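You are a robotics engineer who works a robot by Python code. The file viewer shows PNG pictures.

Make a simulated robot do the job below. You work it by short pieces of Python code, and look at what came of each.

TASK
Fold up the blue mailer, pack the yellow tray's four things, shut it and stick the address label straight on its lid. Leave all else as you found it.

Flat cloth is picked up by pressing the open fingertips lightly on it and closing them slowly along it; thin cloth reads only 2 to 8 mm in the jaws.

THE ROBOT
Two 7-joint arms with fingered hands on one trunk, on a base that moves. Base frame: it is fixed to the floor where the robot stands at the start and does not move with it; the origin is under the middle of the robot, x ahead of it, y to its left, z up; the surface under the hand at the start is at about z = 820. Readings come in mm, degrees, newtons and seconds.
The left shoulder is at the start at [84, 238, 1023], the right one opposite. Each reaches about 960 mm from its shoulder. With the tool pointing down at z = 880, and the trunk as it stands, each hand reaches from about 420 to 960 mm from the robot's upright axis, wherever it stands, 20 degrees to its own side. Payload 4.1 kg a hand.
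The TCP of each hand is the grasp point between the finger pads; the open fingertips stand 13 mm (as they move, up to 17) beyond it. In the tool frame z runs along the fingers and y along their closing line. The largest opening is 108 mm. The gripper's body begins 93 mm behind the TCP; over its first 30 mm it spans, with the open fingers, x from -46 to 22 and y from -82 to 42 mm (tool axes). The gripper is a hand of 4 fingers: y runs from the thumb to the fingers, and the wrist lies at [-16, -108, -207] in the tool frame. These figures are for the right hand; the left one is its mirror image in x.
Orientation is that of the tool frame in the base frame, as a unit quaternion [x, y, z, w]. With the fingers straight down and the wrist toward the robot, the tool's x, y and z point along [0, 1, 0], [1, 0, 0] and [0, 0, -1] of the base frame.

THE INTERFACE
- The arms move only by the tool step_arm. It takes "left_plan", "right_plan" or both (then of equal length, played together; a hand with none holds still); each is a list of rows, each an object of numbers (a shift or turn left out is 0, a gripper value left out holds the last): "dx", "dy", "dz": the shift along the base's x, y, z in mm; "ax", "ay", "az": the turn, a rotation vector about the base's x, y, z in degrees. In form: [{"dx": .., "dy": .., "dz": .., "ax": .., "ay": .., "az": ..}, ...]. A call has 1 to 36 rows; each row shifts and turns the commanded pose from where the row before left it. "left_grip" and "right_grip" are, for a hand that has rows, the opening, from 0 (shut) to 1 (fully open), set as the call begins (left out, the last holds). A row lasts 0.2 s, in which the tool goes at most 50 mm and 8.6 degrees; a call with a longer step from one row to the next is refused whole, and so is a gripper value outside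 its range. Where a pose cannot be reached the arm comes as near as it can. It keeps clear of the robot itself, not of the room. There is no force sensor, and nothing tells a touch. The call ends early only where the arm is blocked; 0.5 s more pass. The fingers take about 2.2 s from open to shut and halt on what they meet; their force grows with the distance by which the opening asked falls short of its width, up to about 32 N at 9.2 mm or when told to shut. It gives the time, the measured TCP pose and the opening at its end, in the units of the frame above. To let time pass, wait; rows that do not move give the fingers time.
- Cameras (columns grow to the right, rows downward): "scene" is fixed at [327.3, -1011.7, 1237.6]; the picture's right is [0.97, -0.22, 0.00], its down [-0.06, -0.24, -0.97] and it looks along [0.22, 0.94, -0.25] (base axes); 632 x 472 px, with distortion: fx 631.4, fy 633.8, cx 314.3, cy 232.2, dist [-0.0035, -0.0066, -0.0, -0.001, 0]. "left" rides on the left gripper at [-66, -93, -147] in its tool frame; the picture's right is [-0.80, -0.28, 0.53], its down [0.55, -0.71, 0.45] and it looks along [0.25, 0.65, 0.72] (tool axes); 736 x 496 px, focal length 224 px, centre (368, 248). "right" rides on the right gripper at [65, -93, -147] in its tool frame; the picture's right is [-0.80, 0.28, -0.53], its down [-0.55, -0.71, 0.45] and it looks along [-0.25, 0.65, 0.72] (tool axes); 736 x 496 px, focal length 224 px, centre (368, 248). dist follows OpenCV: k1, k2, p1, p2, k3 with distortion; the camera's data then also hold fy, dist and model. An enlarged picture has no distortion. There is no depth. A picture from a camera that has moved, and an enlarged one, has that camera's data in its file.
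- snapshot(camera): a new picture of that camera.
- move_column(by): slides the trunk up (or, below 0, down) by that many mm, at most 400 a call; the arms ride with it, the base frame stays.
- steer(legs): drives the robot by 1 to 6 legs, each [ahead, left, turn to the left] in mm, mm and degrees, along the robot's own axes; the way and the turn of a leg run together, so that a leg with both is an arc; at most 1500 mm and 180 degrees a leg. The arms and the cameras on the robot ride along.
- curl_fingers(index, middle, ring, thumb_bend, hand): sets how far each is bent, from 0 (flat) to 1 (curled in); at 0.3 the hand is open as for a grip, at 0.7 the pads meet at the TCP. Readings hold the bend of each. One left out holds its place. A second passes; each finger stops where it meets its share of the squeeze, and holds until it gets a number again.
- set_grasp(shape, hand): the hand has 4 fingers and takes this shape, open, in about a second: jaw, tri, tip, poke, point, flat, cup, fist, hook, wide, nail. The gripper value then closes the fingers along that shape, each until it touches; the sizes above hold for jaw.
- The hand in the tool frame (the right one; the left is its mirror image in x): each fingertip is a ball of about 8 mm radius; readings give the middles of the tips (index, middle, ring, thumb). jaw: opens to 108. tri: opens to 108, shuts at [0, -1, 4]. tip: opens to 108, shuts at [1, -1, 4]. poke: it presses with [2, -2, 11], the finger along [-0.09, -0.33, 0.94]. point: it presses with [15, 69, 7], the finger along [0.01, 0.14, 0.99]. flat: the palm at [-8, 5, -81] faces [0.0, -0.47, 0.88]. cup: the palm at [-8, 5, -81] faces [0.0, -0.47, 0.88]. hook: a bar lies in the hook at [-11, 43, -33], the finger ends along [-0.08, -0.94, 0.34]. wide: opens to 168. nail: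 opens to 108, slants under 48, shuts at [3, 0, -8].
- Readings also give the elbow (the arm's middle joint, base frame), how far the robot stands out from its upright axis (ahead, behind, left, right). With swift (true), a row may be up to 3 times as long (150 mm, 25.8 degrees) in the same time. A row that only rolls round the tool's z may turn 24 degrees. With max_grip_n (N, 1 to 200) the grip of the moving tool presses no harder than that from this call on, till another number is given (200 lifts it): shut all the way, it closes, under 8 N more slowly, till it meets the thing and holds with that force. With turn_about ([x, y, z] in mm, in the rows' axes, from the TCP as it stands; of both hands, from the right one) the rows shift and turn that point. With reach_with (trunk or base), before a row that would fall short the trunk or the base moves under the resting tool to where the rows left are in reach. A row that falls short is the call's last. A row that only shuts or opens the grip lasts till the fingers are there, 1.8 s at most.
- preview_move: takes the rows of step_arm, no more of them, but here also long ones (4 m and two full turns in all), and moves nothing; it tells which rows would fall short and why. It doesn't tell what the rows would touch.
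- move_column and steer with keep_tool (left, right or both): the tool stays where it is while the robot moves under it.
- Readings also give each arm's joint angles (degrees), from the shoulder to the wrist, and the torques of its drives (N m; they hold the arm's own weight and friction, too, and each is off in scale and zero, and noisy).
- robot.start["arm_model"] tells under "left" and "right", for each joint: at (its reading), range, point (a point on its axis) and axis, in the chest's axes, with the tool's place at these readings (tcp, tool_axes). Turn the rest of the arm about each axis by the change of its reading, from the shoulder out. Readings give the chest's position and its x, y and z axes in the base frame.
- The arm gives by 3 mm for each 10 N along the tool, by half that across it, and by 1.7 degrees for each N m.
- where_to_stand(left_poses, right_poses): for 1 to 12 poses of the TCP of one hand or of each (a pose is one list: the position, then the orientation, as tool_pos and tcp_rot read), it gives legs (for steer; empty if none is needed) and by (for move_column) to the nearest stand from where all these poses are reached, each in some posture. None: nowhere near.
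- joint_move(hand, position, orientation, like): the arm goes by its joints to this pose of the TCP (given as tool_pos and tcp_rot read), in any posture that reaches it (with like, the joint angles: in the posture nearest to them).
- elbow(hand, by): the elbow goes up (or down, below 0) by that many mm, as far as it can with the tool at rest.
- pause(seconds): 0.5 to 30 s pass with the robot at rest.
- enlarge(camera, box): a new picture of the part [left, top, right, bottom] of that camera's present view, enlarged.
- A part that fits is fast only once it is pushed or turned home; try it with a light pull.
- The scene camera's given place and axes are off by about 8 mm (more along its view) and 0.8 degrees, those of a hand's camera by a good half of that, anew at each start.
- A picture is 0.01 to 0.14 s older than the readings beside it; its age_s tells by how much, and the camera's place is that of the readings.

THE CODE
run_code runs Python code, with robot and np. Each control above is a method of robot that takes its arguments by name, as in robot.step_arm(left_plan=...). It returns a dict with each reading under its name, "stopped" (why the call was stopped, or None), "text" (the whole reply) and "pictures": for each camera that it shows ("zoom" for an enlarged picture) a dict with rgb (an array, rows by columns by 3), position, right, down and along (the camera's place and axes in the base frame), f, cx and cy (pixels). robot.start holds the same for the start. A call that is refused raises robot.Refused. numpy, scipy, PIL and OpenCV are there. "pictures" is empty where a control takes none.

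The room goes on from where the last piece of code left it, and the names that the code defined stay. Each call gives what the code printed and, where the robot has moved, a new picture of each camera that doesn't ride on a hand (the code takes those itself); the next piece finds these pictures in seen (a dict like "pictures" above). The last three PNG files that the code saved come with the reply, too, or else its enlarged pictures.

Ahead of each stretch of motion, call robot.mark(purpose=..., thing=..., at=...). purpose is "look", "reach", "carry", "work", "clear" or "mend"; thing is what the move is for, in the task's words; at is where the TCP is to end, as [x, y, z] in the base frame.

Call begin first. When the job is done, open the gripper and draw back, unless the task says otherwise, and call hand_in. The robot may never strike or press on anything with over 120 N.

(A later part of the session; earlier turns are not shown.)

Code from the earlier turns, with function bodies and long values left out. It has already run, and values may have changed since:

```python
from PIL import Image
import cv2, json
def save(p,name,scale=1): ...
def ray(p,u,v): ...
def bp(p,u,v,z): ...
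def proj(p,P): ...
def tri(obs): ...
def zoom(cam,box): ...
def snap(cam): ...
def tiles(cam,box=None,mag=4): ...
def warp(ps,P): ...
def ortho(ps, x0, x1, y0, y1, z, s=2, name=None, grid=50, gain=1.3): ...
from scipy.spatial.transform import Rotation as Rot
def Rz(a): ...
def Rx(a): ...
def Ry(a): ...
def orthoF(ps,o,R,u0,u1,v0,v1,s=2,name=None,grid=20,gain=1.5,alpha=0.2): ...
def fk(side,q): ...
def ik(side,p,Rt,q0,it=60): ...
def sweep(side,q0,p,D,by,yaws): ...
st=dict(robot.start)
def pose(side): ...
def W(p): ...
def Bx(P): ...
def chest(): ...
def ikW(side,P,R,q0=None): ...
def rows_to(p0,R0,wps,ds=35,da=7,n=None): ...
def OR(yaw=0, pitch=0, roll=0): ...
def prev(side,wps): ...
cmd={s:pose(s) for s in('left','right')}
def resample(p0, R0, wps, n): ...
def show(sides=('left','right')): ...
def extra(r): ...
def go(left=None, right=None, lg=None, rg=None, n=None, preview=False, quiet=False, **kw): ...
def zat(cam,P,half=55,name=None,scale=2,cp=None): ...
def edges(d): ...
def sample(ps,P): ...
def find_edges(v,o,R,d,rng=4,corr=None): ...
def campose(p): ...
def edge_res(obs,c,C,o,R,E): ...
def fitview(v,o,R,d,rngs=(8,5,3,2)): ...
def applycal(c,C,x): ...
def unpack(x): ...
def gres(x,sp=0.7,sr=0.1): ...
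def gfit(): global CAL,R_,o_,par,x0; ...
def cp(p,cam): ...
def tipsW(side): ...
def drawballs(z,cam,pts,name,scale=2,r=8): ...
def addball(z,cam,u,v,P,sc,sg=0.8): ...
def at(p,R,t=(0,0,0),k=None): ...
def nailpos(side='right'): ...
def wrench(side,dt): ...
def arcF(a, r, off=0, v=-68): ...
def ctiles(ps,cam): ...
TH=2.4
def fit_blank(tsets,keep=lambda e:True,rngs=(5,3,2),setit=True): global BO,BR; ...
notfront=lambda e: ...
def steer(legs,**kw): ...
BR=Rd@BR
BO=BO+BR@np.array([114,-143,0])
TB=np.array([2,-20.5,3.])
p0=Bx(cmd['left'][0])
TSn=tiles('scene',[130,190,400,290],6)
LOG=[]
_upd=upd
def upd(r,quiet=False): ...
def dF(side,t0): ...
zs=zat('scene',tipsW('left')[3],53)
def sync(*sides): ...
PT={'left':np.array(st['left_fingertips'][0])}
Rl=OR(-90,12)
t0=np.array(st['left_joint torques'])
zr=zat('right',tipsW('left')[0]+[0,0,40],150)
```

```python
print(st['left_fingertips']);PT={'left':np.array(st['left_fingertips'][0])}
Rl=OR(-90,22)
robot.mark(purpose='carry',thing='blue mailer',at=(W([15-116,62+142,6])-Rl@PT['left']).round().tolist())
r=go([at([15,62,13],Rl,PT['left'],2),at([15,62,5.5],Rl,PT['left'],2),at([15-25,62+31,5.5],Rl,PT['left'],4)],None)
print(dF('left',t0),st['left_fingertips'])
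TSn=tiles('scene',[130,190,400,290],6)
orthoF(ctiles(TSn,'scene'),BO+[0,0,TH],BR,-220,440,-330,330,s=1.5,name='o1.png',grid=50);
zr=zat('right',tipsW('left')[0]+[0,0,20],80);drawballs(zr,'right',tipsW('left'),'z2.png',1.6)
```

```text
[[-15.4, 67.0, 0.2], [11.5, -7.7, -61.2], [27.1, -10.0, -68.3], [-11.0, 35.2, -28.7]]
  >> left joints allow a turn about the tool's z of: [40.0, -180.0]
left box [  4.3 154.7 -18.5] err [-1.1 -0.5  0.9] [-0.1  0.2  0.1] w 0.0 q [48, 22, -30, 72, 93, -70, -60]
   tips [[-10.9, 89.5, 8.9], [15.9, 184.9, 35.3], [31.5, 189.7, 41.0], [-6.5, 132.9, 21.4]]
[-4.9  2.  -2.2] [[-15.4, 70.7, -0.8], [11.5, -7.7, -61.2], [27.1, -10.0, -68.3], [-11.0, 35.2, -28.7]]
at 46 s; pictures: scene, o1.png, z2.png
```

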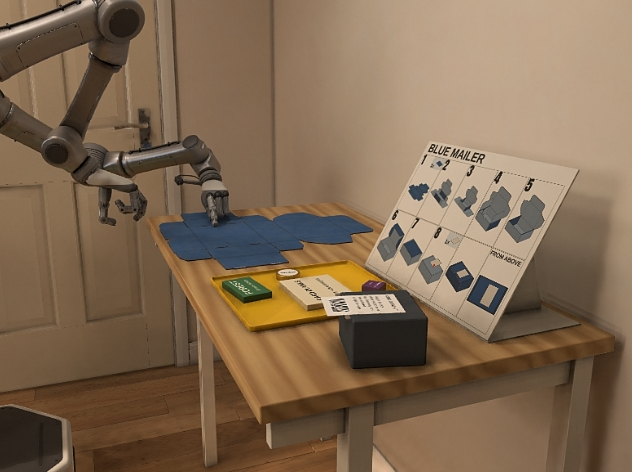

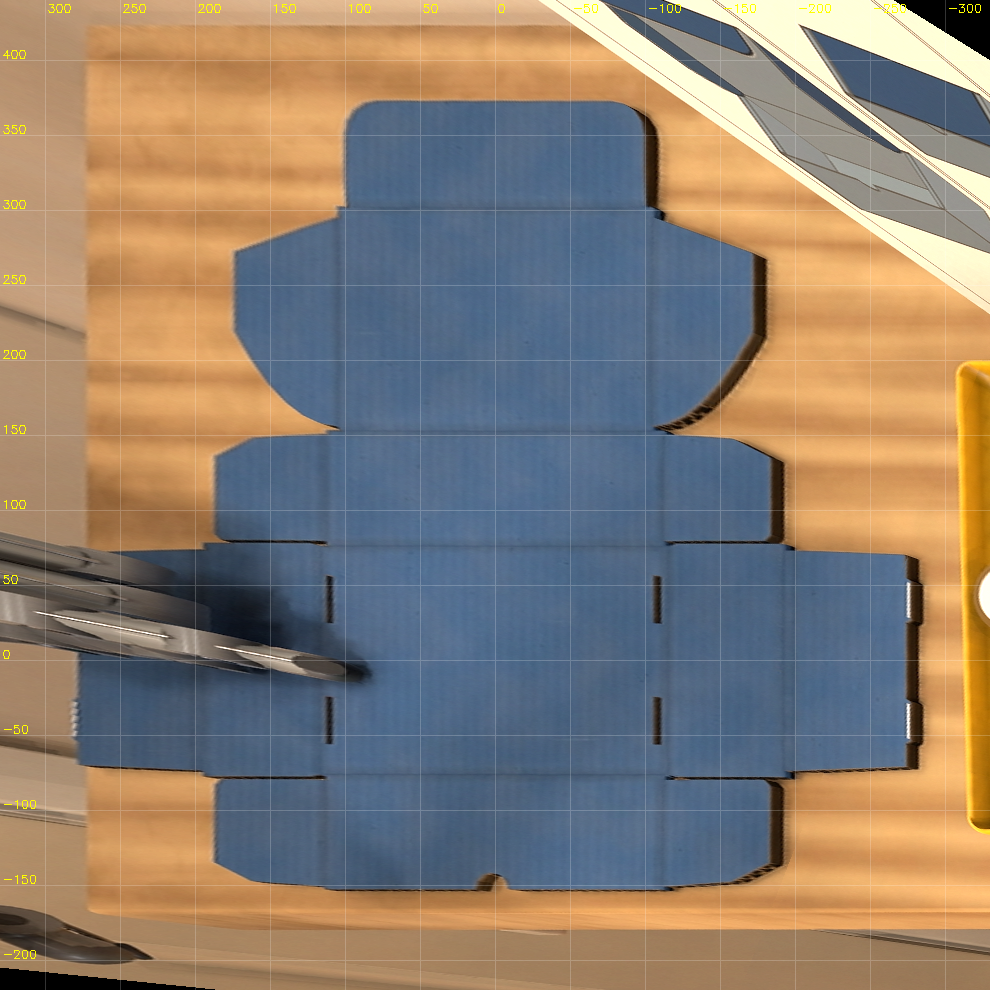

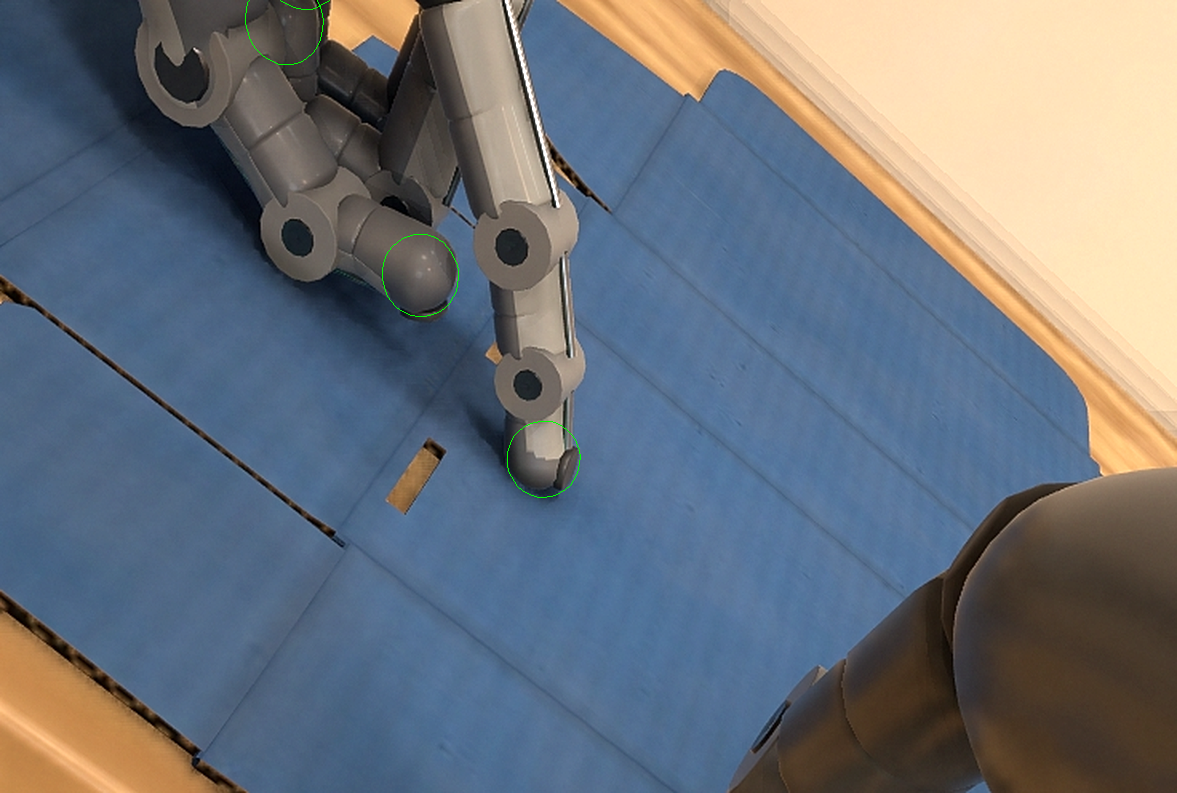

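```python
Rl=OR(-90,12)
r=go([at([-12,93,1.0],Rl,PT['left'],2),at([-12-42,93+38,1.0],Rl,PT['left'],6)],None)
print(st['left_fingertips'])
TSn=tiles('scene',[130,190,400,290],6)
orthoF(ctiles(TSn,'scene'),BO+[0,0,TH],BR,-220,440,-330,330,s=1.5,name='o1.png',grid=50);
zr=zat('right',tipsW('left')[0]+[0,0,20],80);drawballs(zr,'right',tipsW('left'),'z2.png',1.6)
```

```text
>> left joints allow a turn about the tool's z of: [140.0, -150.0]
left box [-38.3 196.3  -7.7] err [ 0.3 -0.3  5. ] [-0.9  0.1  0.3] w 0.0 q [45, 30, -35, 88, 87, -71, -47]
   tips [[-52.5, 128.6, 7.2], [-26.7, 217.5, 50.2], [-11.1, 221.4, 56.6], [-49.1, 168.3, 28.2]]
[[-14.6, 69.2, 0.6], [11.5, -7.7, -61.2], [27.1, -10.0, -68.3], [-11.0, 35.2, -28.7]]
at 48 s; pictures: scene, o1.png, z2.png
```

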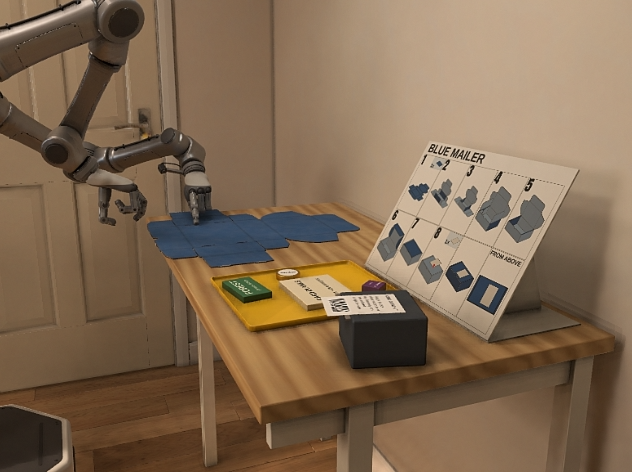

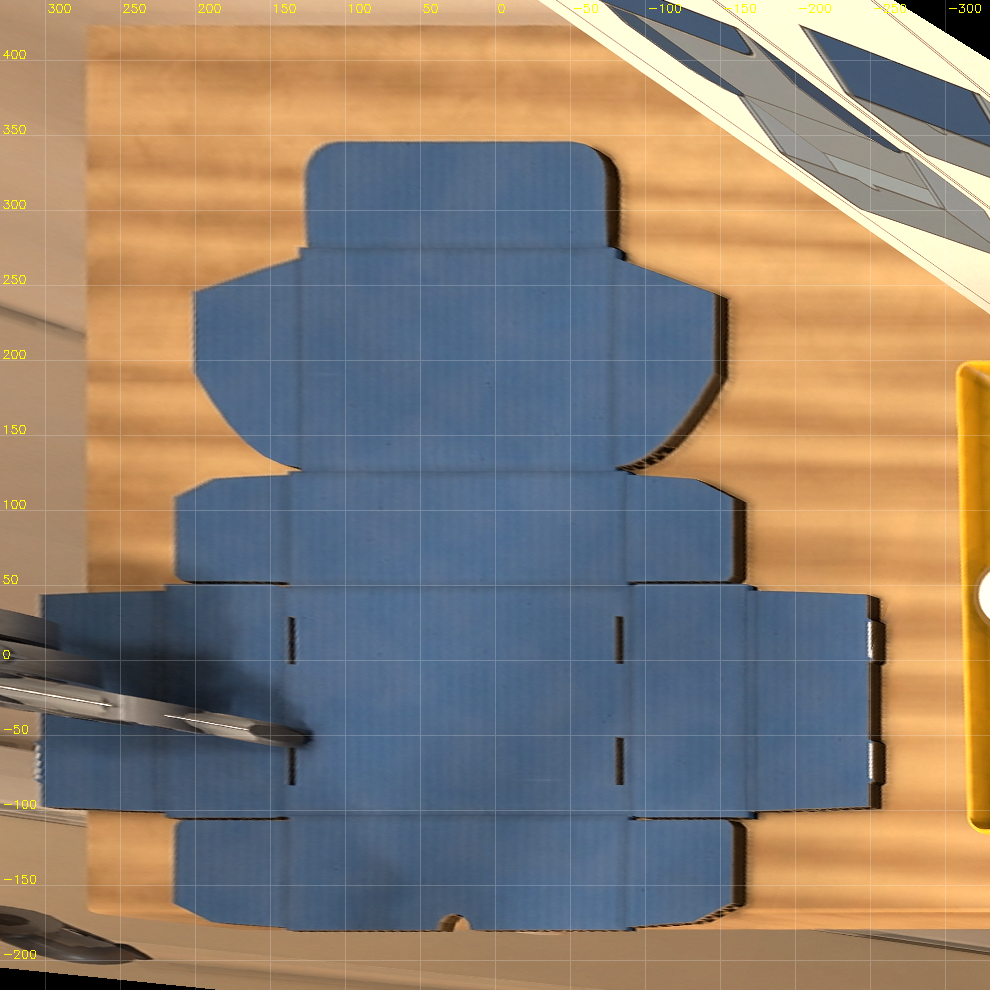

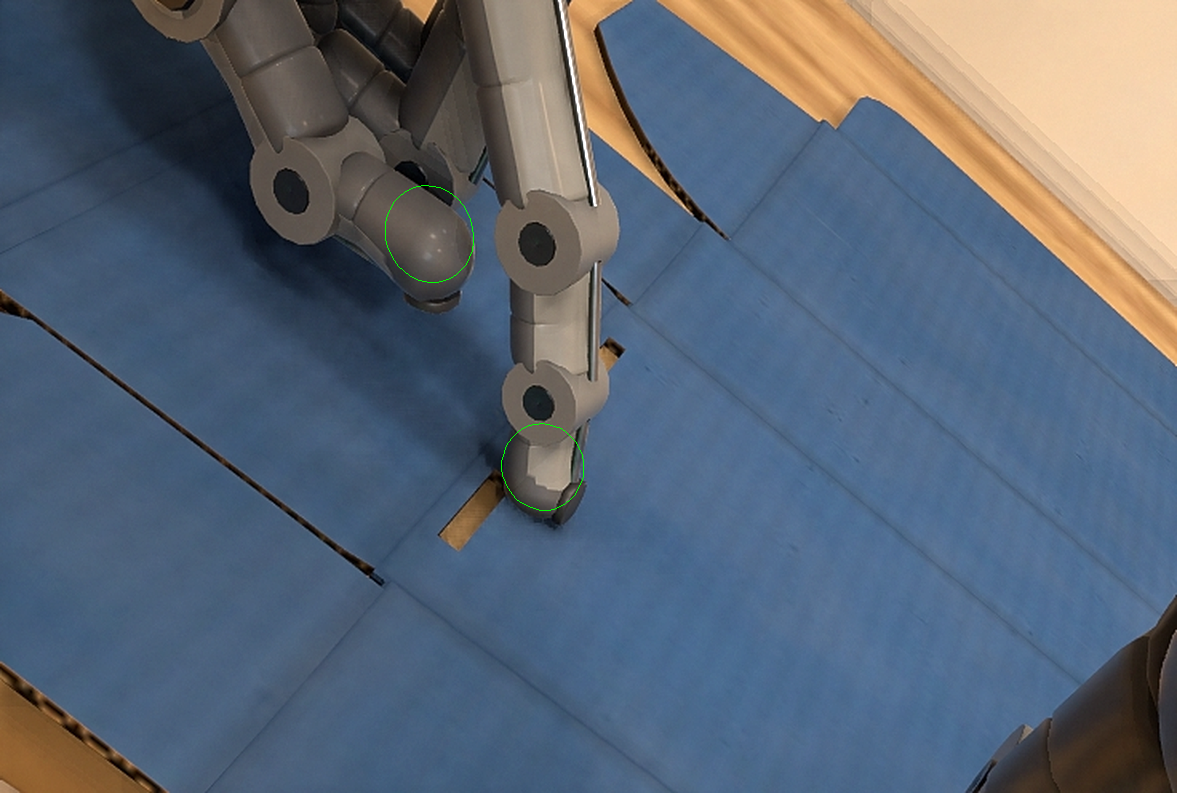

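```python
TO=np.array([475.6,533.0,820.5]);TRm=Rz(9.15)   # table frame = the blank's first frame
def Tb_(P): return (np.asarray(P)-TO)@TRm
def shiftblank(du,dv,**k):
    global BO,TSn
    BO=BO+BR@np.array([du,dv,0.]);TSn=tiles('scene',[80,180,400,290],6);fit_blank([('scene',TSn)],rngs=(10,6,3,2),**k);print('in table frame',Tb_(BO).round(1))
BO=BO+BR@np.array([-27,26,0.]);fit_blank([('scene',TSn)],rngs=(6,3,2));print(Tb_(BO))
r=go([(cmd['left'][0]+BR@np.array([-48,62,-1.5]),cmd['left'][1],8)],None)
print(st['left_fingertips'])
TSn=tiles('scene',[80,180,400,290],6)
orthoF(ctiles(TSn,'scene'),BO+[0,0,TH],BR,-260,440,-330,400,s=1.5,name='o1.png',grid=50);
zr=zat('right',tipsW('left')[0]+[0,0,20],100);drawballs(zr,'right',tipsW('left'),'z2.png',1.6)
```

```text
n [177] med 0.22 shift [-0.2  0.6] yaw 9.14
[-49.03581109  55.97659596   0.        ]
  >> left joints allow a turn about the tool's z of: [150.0, -140.0]
left box [-60.6 231.7  -8.4] err [-1.4 -0.3  5.8] [-1.1  0.   0.2] w 0.0 q [37, 39, -31, 100, 90, -72, -47]
   tips [[-75.7, 165.5, 7.3], [-49.1, 253.1, 49.4], [-33.5, 257.0, 55.8], [-71.5, 203.9, 27.6]]
[[-15.3, 68.0, -0.2], [11.5, -7.7, -61.2], [27.1, -10.0, -68.3], [-11.0, 35.2, -28.7]]
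at 50 s; pictures: scene, o1.png, z2.png
```

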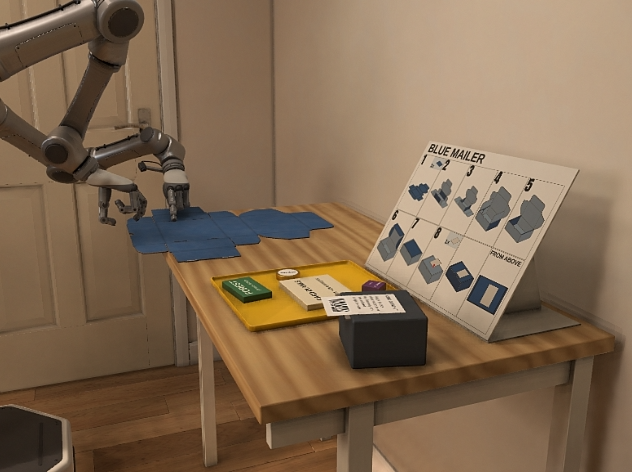

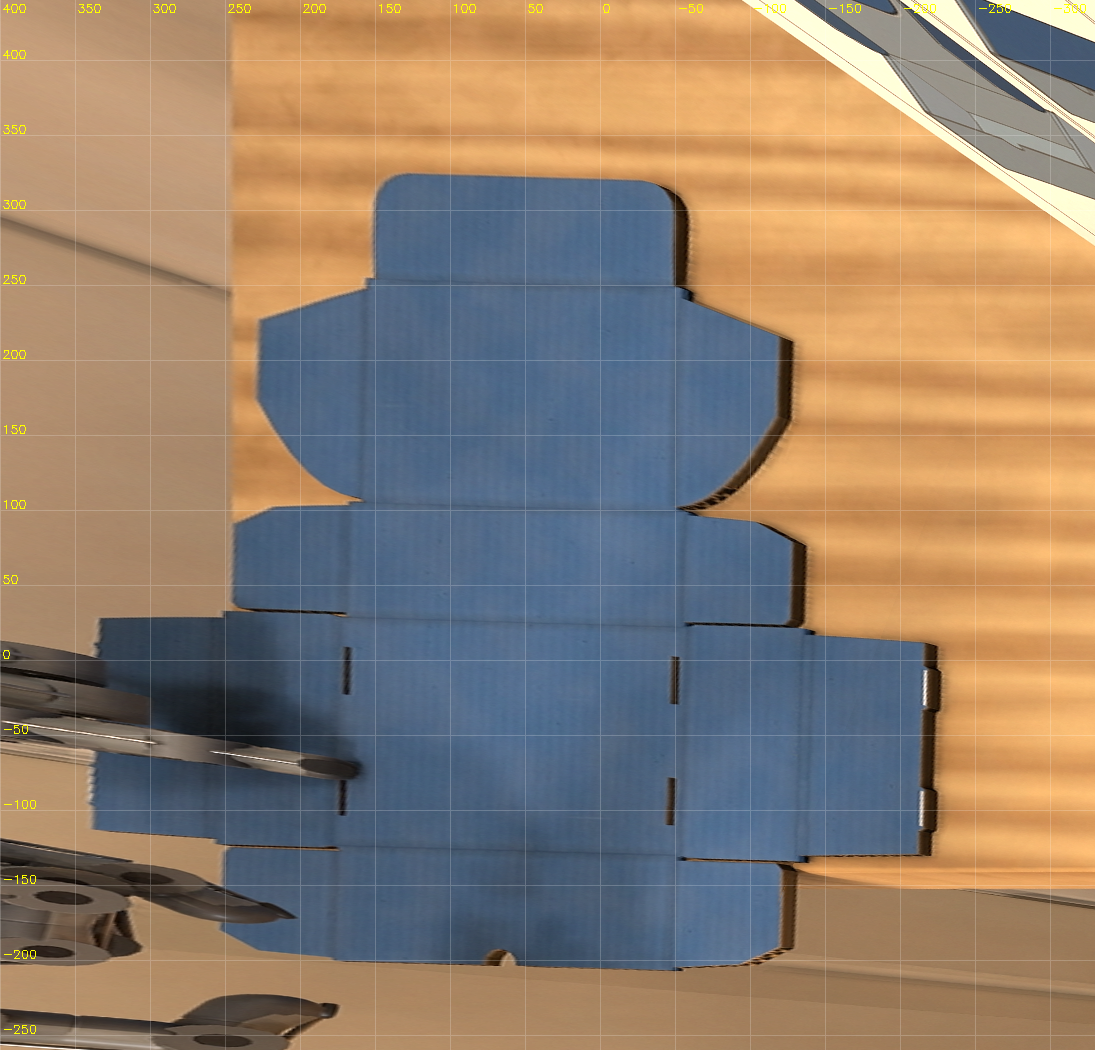

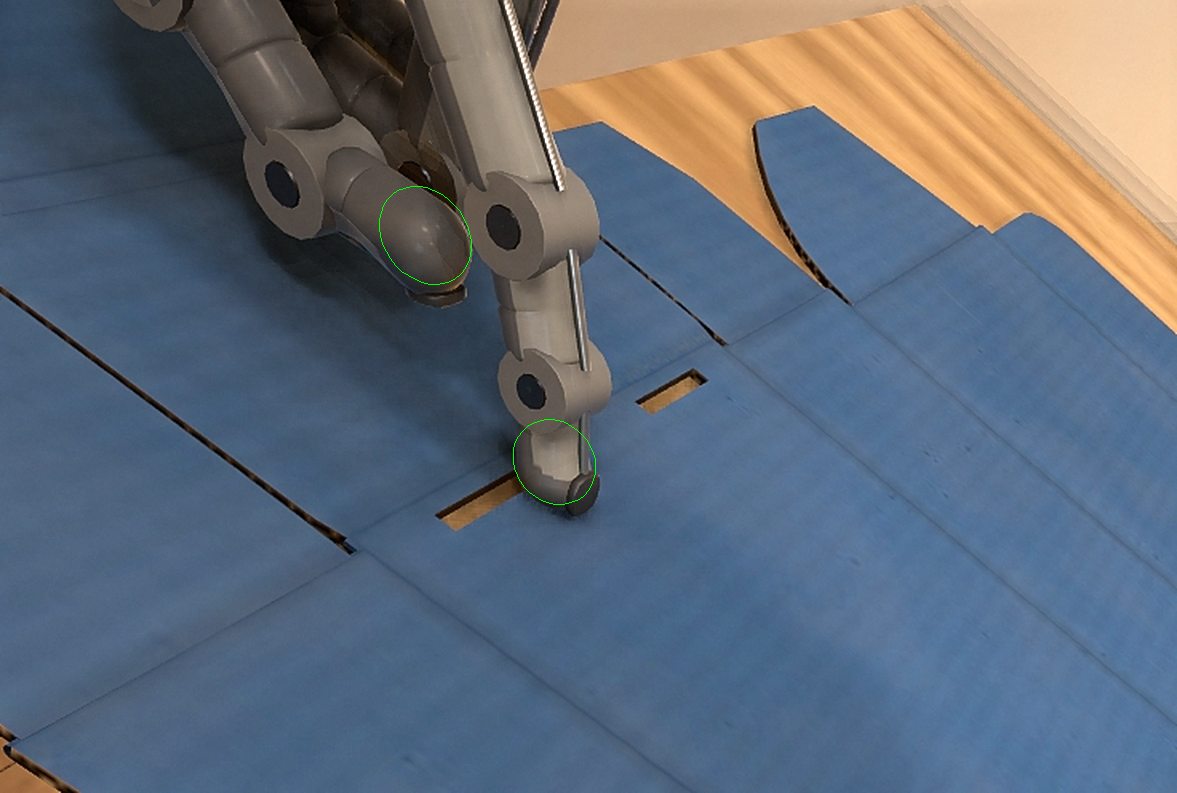

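```python
BR=Rz(7.55);shiftblank(-50+1.6,60+1.4)
d=TRm@(np.array([-139,180,0])-Tb_(BO));print(d)
r=go([(cmd['left'][0]+d,cmd['left'][1],8)],None)
BO=BO+d;BR=Rz(-1)@BR;shiftblank(0,0)
orthoF(ctiles(TSn,'scene'),BO+[0,0,TH],BR,-200,420,-330,330,s=1.5,name='o1.png',grid=50);
show()
zr=snap('right');drawballs(zr,'right',tipsW('left'),'z2.png',1.6)
```

```text
n [167] med 0.22 shift [-4.  -1.7] yaw 7.47
in table frame [-99.8 117.1   0. ]
[-48.70744787  55.86924472   0.        ]
  >> left joints allow a turn about the tool's z of: [150.0, -140.0]
left box [-54.4 231.6  -8.9] err [ 0.  -0.7  5.3] [-1.2  0.1  0.1] w 103.7 q [30, 46, -26, 106, 95, -73, -50]
   tips [[-68.0, 166.1, 7.4], [-43.4, 253.5, 48.9], [-27.9, 257.8, 55.2], [-64.4, 203.6, 27.1]]
n [131] med 0.2 shift [ 0.2 -1.4] yaw 7.03
in table frame [-138.8  178.6    0. ]
left box [-14.9 171.2  -8.9] err [ 0.  -0.7  5.3] [-1.2  0.1  0.1] w 103.7 q [30, 46, -26, 106, 95, -73, -50]
   tips [[-28.0, 105.6, 7.4], [-4.1, 193.1, 48.9], [11.4, 197.6, 55.2], [-24.8, 143.1, 27.1]]
right box [-121.2  -99.6   41.4] err [ 0.3 -0.   0.9] [-0.2 -0.2 -0.1] w 41.5 q [117, 23, -125, 136, -139, 72, -26]
   tips [[-94.2, -97.1, 52.9], [-129.9, -110.3, 92.3], [-134.3, -127.4, 100.9], [-150.8, -102.1, 47.0]]
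at 52 s; pictures: scene, o1.png, z2.png
```

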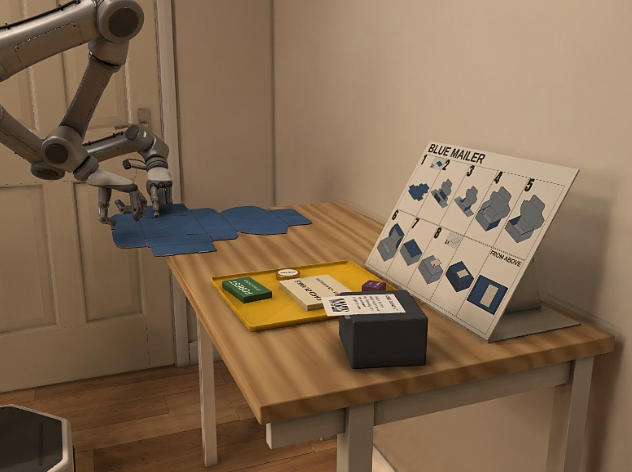

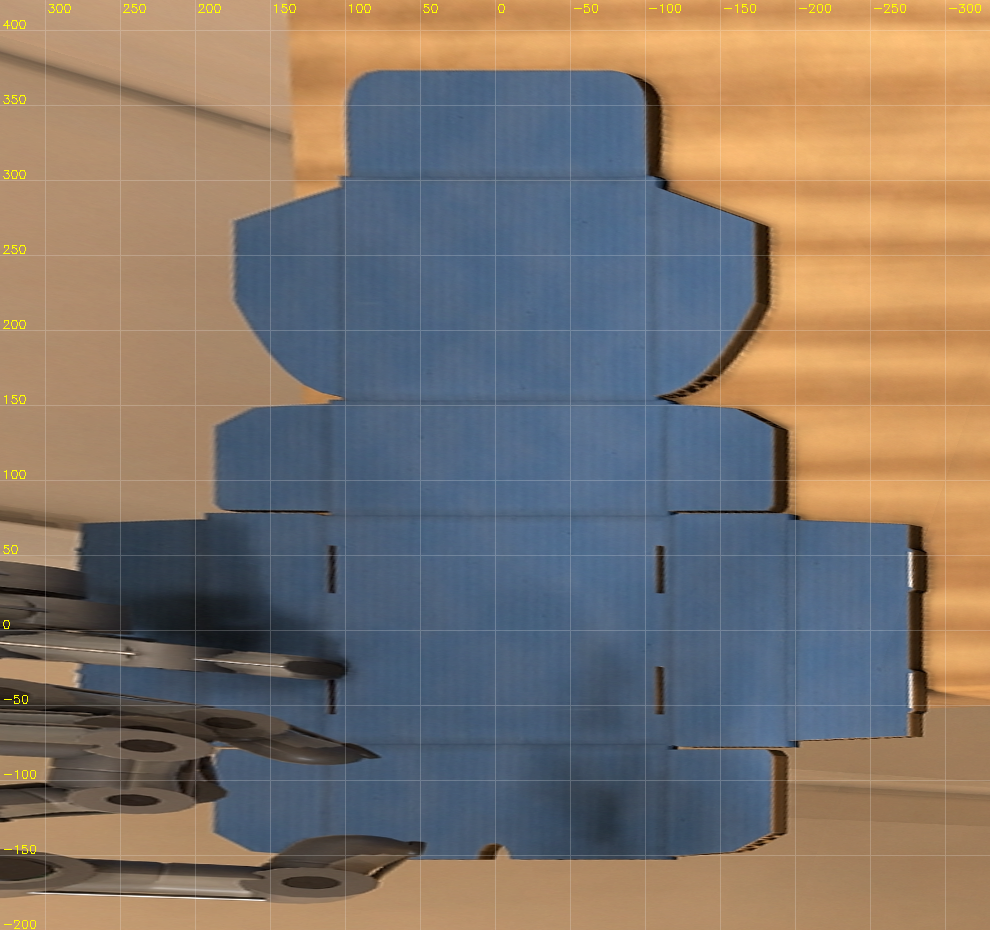

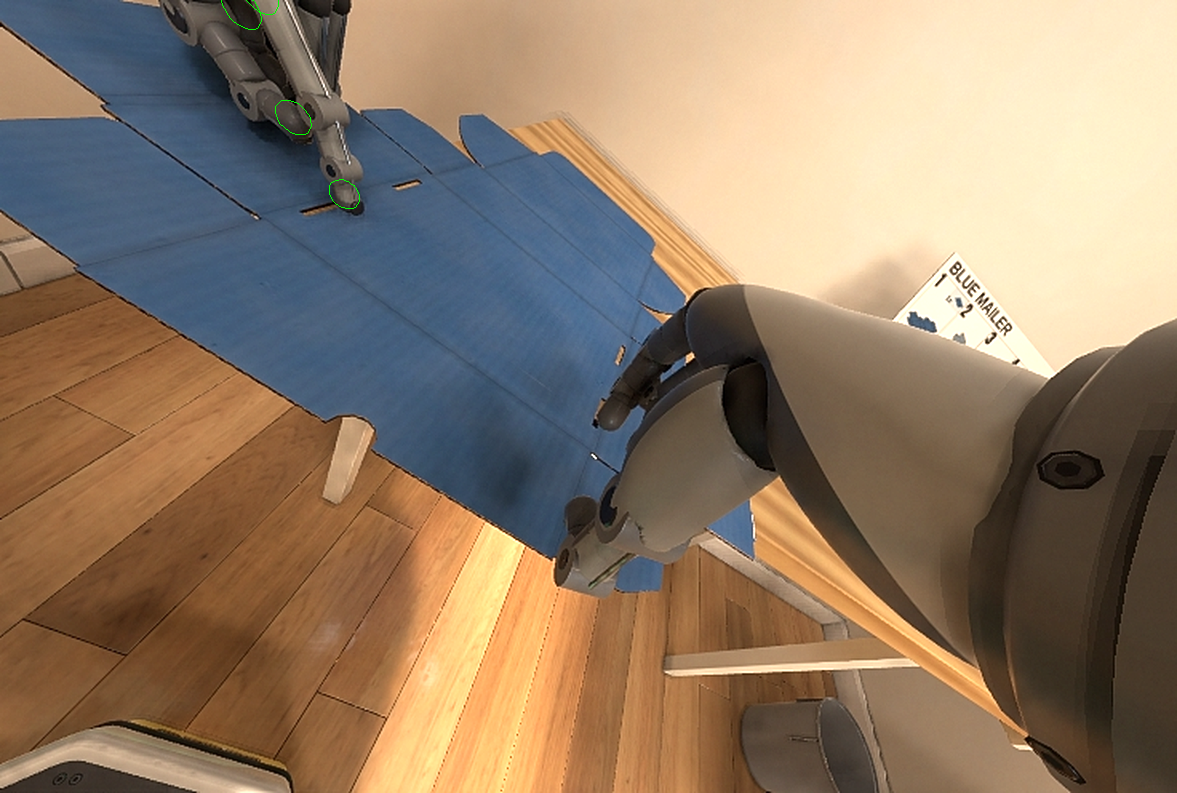

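```python
robot.mark(purpose='reach',thing='blue mailer front wall',at=W([-113,-35,-18]).round().tolist())
r=upd(robot.curl_fingers(index=0.93,hand='right'));print(st['right_fingertips'],st['right_bend'])
TH_R=np.array(st['right_fingertips'][3])
Rl=OR(-90,12);Rr=OR(0,0)
Lw=[at([-28,105,22],Rl,PT['left'],2),at([18,42,22],Rl,PT['left'],3),at([18,42,2],Rl,PT['left'],3)]
Rw=[at([-168,-60,25],Rr,TH_R,3),at([-168,-35,-10],Rr,TH_R,3),at([-150,-35,-10],Rr,TH_R,2)]
go(Lw,Rw,preview=True);print(TH_R)
zs=zat('scene',tipsW('right')[3]+[30,0,20],53);drawballs(zs,'scene',tipsW('right'),'z1.png')
```

```text
[[5.0, -11.5, -29.5], [-10.4, -3.6, -51.5], [-27.3, -7.8, -60.6], [-1.1, -28.9, -8.8]] [0.84, 0.93, 0.95, 0.26]
every row is in reach
left fingertips at the last pose, as now bent (base frame): [[323.0, 730.0, 822.0], [338.0, 819.0, 867.0], [354.0, 825.0, 873.0], [323.0, 768.0, 844.0]]
right fingertips at the last pose, as now bent (base frame): [[182.0, 643.0, 832.0], [190.0, 629.0, 854.0], [188.0, 612.0, 863.0], [164.0, 635.0, 812.0]]
[ -1.1 -28.9  -8.8]
at 53 s; pictures: scene, z1.png
```

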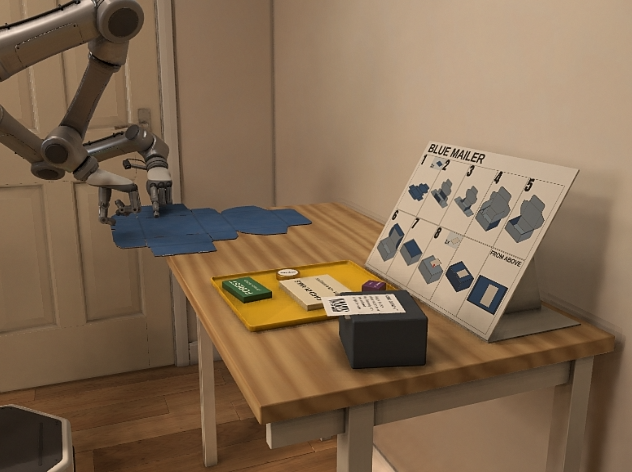

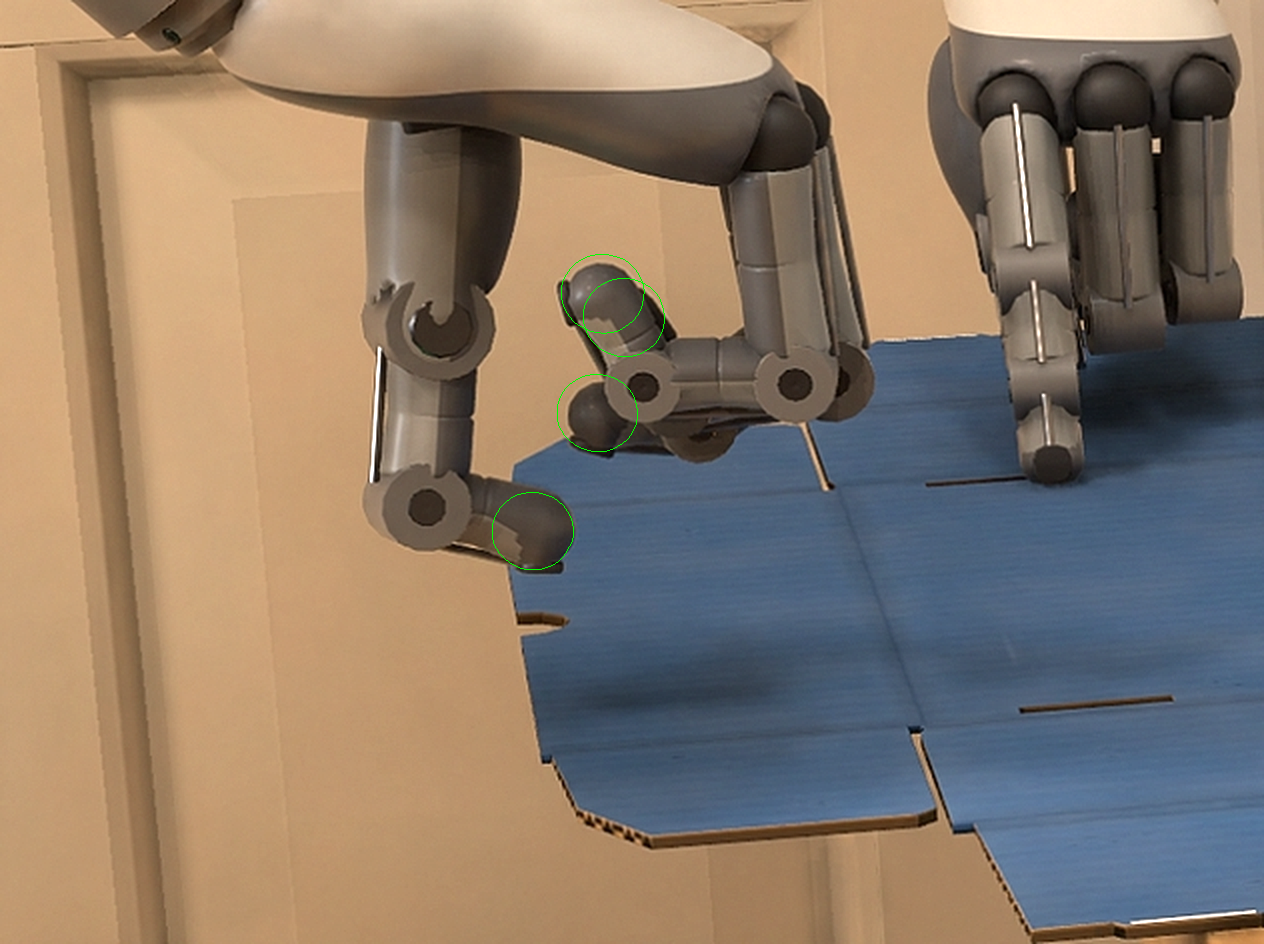

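```python
Rw=[at([-170,-60,25],Rr,TH_R,4),at([-170,-35,0],Rr,TH_R,4)]
r=go(Lw,Rw)
print(st['right_fingertips'],st['right_bend'])
zs=zat('scene',tipsW('right')[3]+[50,0,20],53);drawballs(zs,'scene',tipsW('right'),'z1.png')
```

```text
>> left joints allow a turn about the tool's z of: [150.0, -140.0]
  >> right joints allow a turn about the tool's z of: [360.0, -180.0]
left box [ 33.6 108.6  -8.3] err [0.2 1.  3.4] [-0.5  0.1  0. ] w 0.2 q [39, 38, -32, 98, 91, -74, -49]
   tips [[17.9, 40.9, 7.7], [45.2, 129.4, 49.8], [60.8, 133.2, 56.2], [22.6, 80.4, 27.4]]
right box [-140.7  -33.1   -7.5] err [0.4 0.8 1.3] [-0.3 -0.4 -0.2] w 27.6 q [112, 14, -120, 125, -130, 69, -29]
   tips [[-156.5, -28.6, 41.3], [-144.7, -43.2, 44.0], [-149.1, -60.0, 53.2], [-169.7, -34.0, 1.1]]
[[4.2, -15.4, -48.9], [-10.4, -3.6, -51.5], [-27.3, -7.8, -60.6], [-1.1, -28.9, -8.8]] [0.93, 0.93, 0.95, 0.29]
at 55 s; pictures: scene, z1.png
```

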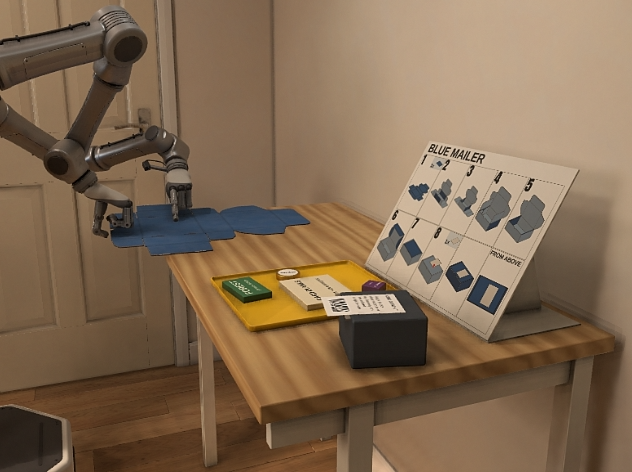

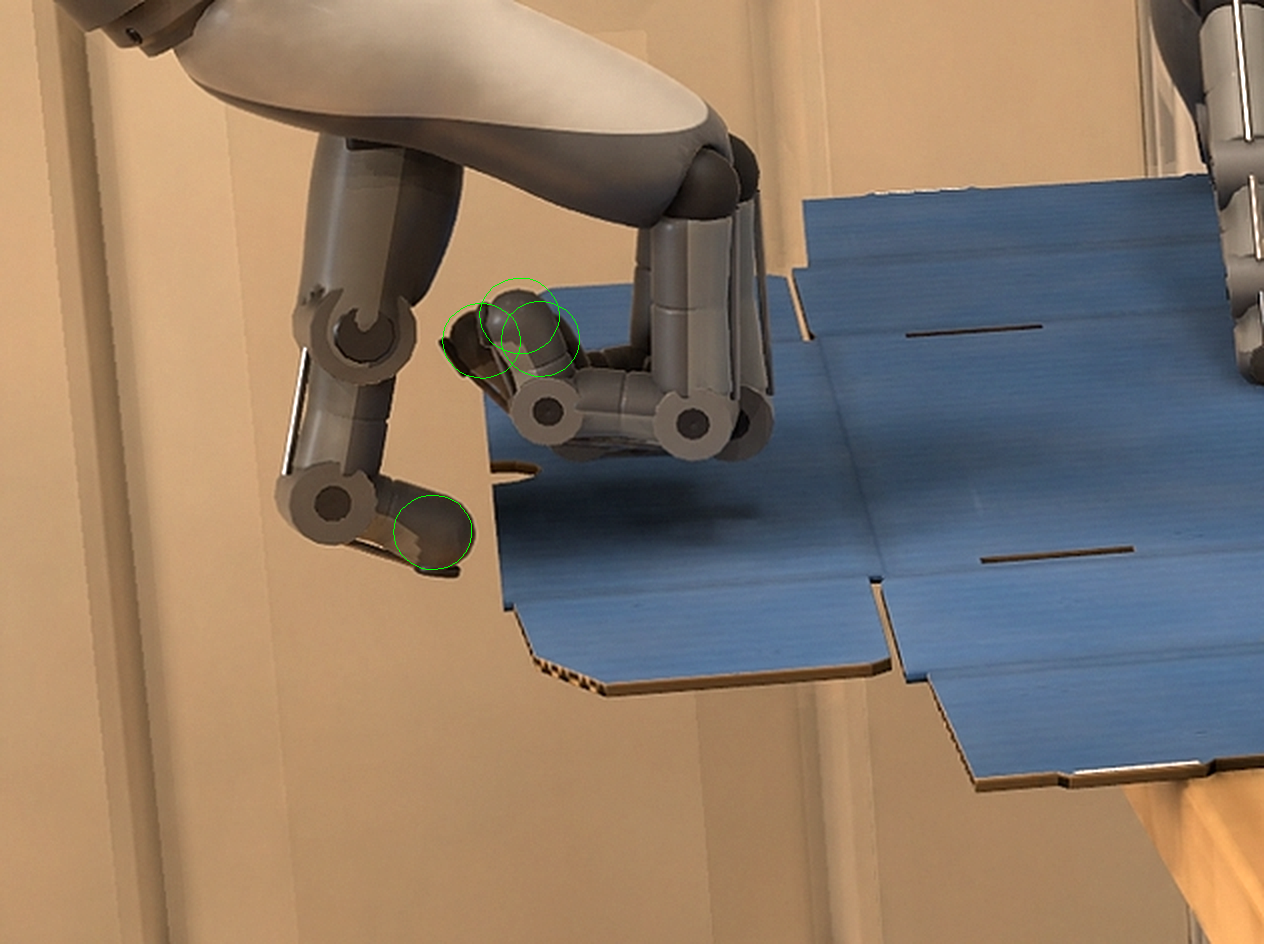

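```python
sync('right')
robot.mark(purpose='work',thing='blue mailer front wall',at=(W(arcF(112,62,9,-35))-Rr@TH_R).round().tolist())
Rw=[at([-166,-35,-13],Rr,TH_R,1),at([-148,-35,-13],Rr,TH_R,2)]+[at(arcF(a,np.interp(a,[0,45],[70,62]),9,-35),Rr,TH_R,1) for a in (4,12,22,33,45,57,69,81,92,102,112)]
r=go(None,Rw)
print(st['right_fingertips'])
zs=zat('scene',W([-40,-60,50]),70);drawballs(zs,'scene',[],'z1.png')
```

```text
>> right joints allow a turn about the tool's z of: [360.0, -160.0]
right box [-35.4 -35.7  51.8] err [-2.9 -1.8 -1.5] [-0.2  0.3  0.4] w 30.5 q [120, 24, -125, 113, -121, 50, -50]
   tips [[-50.6, -31.4, 100.8], [-38.7, -45.9, 103.4], [-42.7, -62.8, 112.5], [-69.1, -38.6, 59.4]]
[[4.2, -15.4, -48.9], [-10.4, -3.6, -51.5], [-27.3, -7.8, -60.6], [-2.7, -33.8, -7.4]]
at 59 s; pictures: scene, z1.png
```

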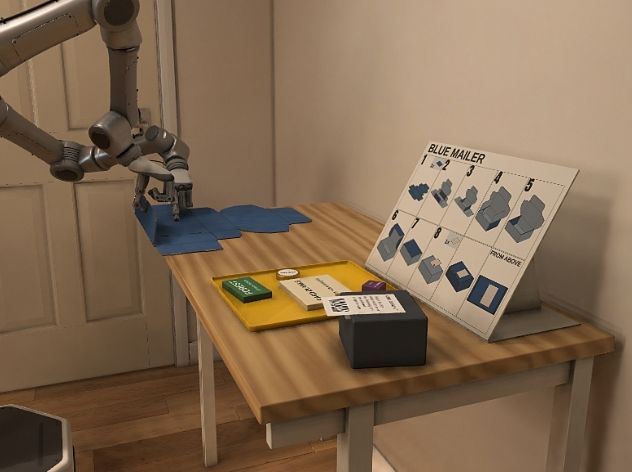

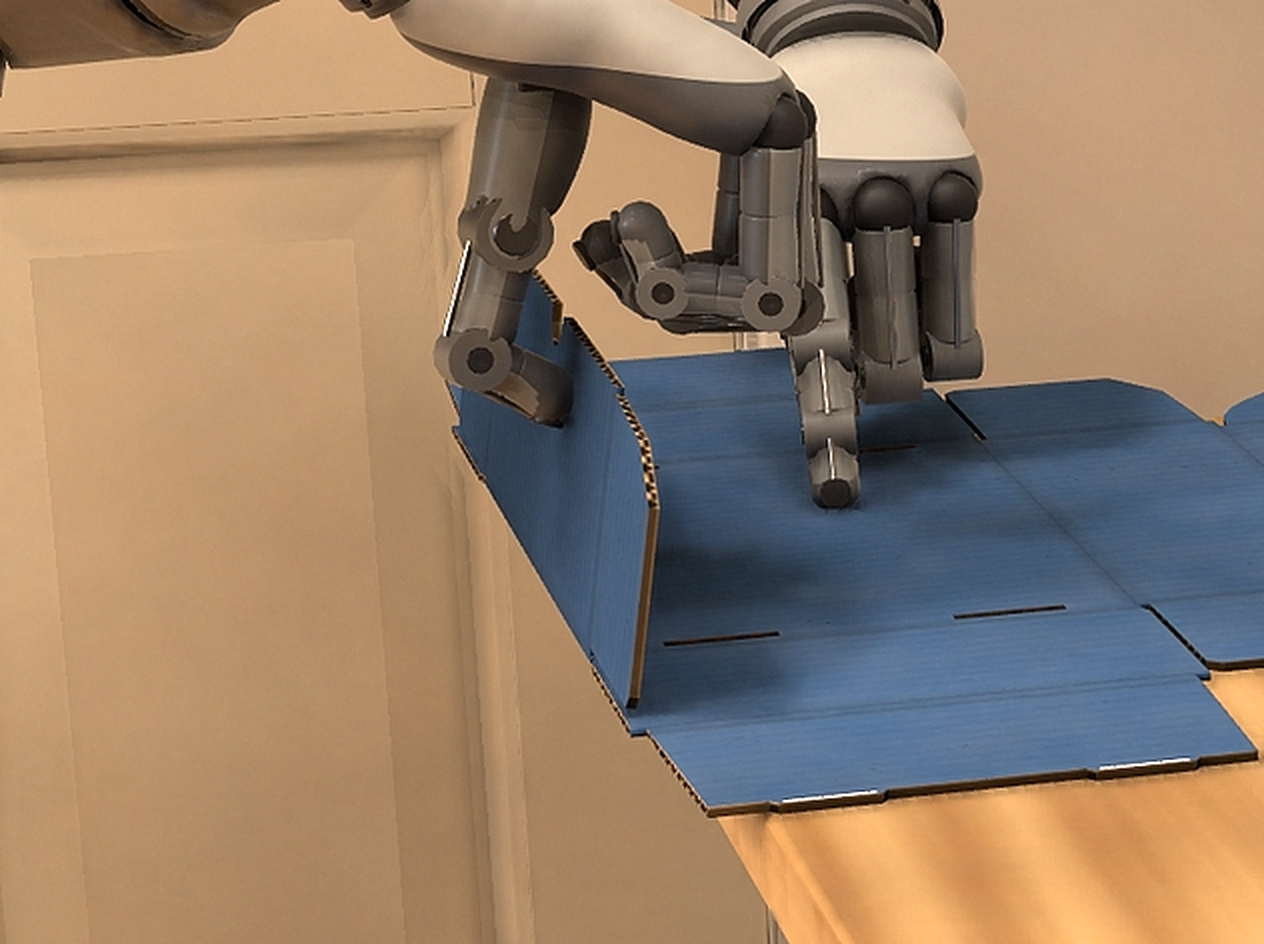

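```python
# folding model: panel -> (parent, hinge point, hinge axis (positive folds up), outline)
def mir(pts,s): return [(u,s*v) for u,v in pts]
PAN={'base':(None,None,None,[(-76.3,-116),(76.3,-116),(76.3,116),(-76.3,116)]),
 'F':('base',(-76.3,0),(0,1),[(-76.3,-113),(-153,-113),(-153,-11),(-142,0),(-153,11),(-153,113),(-76.3,113)]),
 'B':('base',(76.3,0),(0,-1),[(76.3,-113),(153,-113),(153,113),(76.3,113)]),
 'lid':('B',(153,0),(0,-1),[(153,-105),(302,-105),(302,105),(153,105)]),
 'T':('lid',(302,0),(0,-1),[(302,-99.5),(350,-99.5),(366,-93),(373,-77),(373,77),(366,93),(350,99.5),(302,99.5)])}
for s,n in((1,'L'),(-1,'R')):
    ear=[(80,112.8),(80,180.5),(83.5,184.3),(135.2,184.3),(147.8,159.3),(151,112.8)]
    PAN['eF'+n]=('F',(0,s*112.8),(s,0),mir([(-u,v) for u,v in ear],s))
    PAN['eB'+n]=('B',(0,s*112.8),(s,0),mir(ear,s))
    PAN['S'+n]=('base',(0,s*116),(s,0),mir([(-77.5,116),(-77.5,193),(77.5,193),(77.5,116)],s))
    PAN['s'+n]=('S'+n,(0,s*193),(s,0),mir([(-73.7,193),(-73.5,199.7),(73.5,199.7),(73.7,193)],s))
    PAN['I'+n]=('s'+n,(0,s*199.7),(s,0),mir([(-73.5,199.7),(-70.5,273.8),(-55,273.8),(-53,276.8),(-27,276.8),(-25,273.8),(25,273.8),(27,276.8),(53,276.8),(55,273.8),(70.5,273.8),(73.5,199.7)],s))
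    PAN['d'+n]=('lid',(0,s*104.9),(s,0),mir([(155,104.9),(157,115),(163,128),(179,146),(219,171.9),(271.8,171.9),(295.7,104.9)],s))
ANG={k:0. for k in PAN}
HZ=1.2
def ptf(k,A=None):
    A=A or ANG;par_,hp,ax,_=PAN[k]
    if par_ is None: return np.eye(3),np.zeros(3)
    R0_,t0_=ptf(par_,A);Rk=Rot.from_rotvec(np.radians(A[k])*np.array([ax[0],ax[1],0.])).as_matrix();h=np.array([hp[0],hp[1],HZ])
    return R0_@Rk,R0_@(h-Rk@h)+t0_
def pp(k,u,v,w=1.2,A=None):
    R,t=ptf(k,A);return R@np.array([u,v,w],float)+t
def overlay(z,cam,name,scale=2,keys=None,pts=(),gain=1.6,w=1.2):
    q=cp(z,cam);im=np.ascontiguousarray(np.clip(np.array(Image.fromarray(z['rgb']).resize((int(z['rgb'].shape[1]*scale),int(z['rgb'].shape[0]*scale)),Image.LANCZOS))*gain,0,255).astype(np.uint8))
    for k in (keys if keys is not None else PAN):
        P=np.array([W(pp(k,u,v,w)) for u,v in PAN[k][3]])
        if ((P-q['position'])@q['along']<20).any(): continue
        cv2.polylines(im,[np.round(proj(q,P)*scale*16).astype(np.int32)],True,(255,255,0),1,cv2.LINE_AA,4)
    for P in pts: cv2.circle(im,tuple(np.round(proj(q,P)*scale).astype(int).tolist()),4,(255,0,0),-1)
    Image.fromarray(im).save(name)
def hit(z,cam,u,v,sc,axis,val):
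    q=cp(z,cam);d=ray(q,u/sc,v/sc)@BR;c=Bx(q['position']);return (c+d*(val-c[axis])/d[axis]).round(1)
BR=Rz(4)@BR;BO=BO+BR@np.array([3,-1,0.])
shiftblank(0,0,keep=notfront)
ANG['F']=98
overlay(zs,'scene','z1.png')
zl=snap('left');overlay(zl,'left','z2.png',1.6,gain=1.2)
show()
```

```text
n [104] med 0.25 shift [1.5 5.4] yaw 9.68
in table frame [-134.4  183.1    0. ]
left box [ 34.6 100.1  -7.2] err [ 0.7 -1.3  4.5] [-0.8  0.2  0.5] w 0.2 q [38, 38, -32, 97, 91, -73, -49]
   tips [[16.4, 35.3, 7.6], [47.0, 120.7, 50.8], [62.8, 123.9, 57.1], [22.6, 72.6, 28.6]]
right box [-41.4 -38.5  51.8] err [-2.9 -1.6 -1.5] [-0.2  0.3  0.4] w 30.5 q [120, 24, -125, 113, -121, 50, -50]
   tips [[-56.4, -33.5, 100.8], [-45.2, -48.5, 103.4], [-50.0, -65.2, 112.5], [-75.3, -39.8, 59.4]]
at 59 s; pictures: z1.png, z2.png
```

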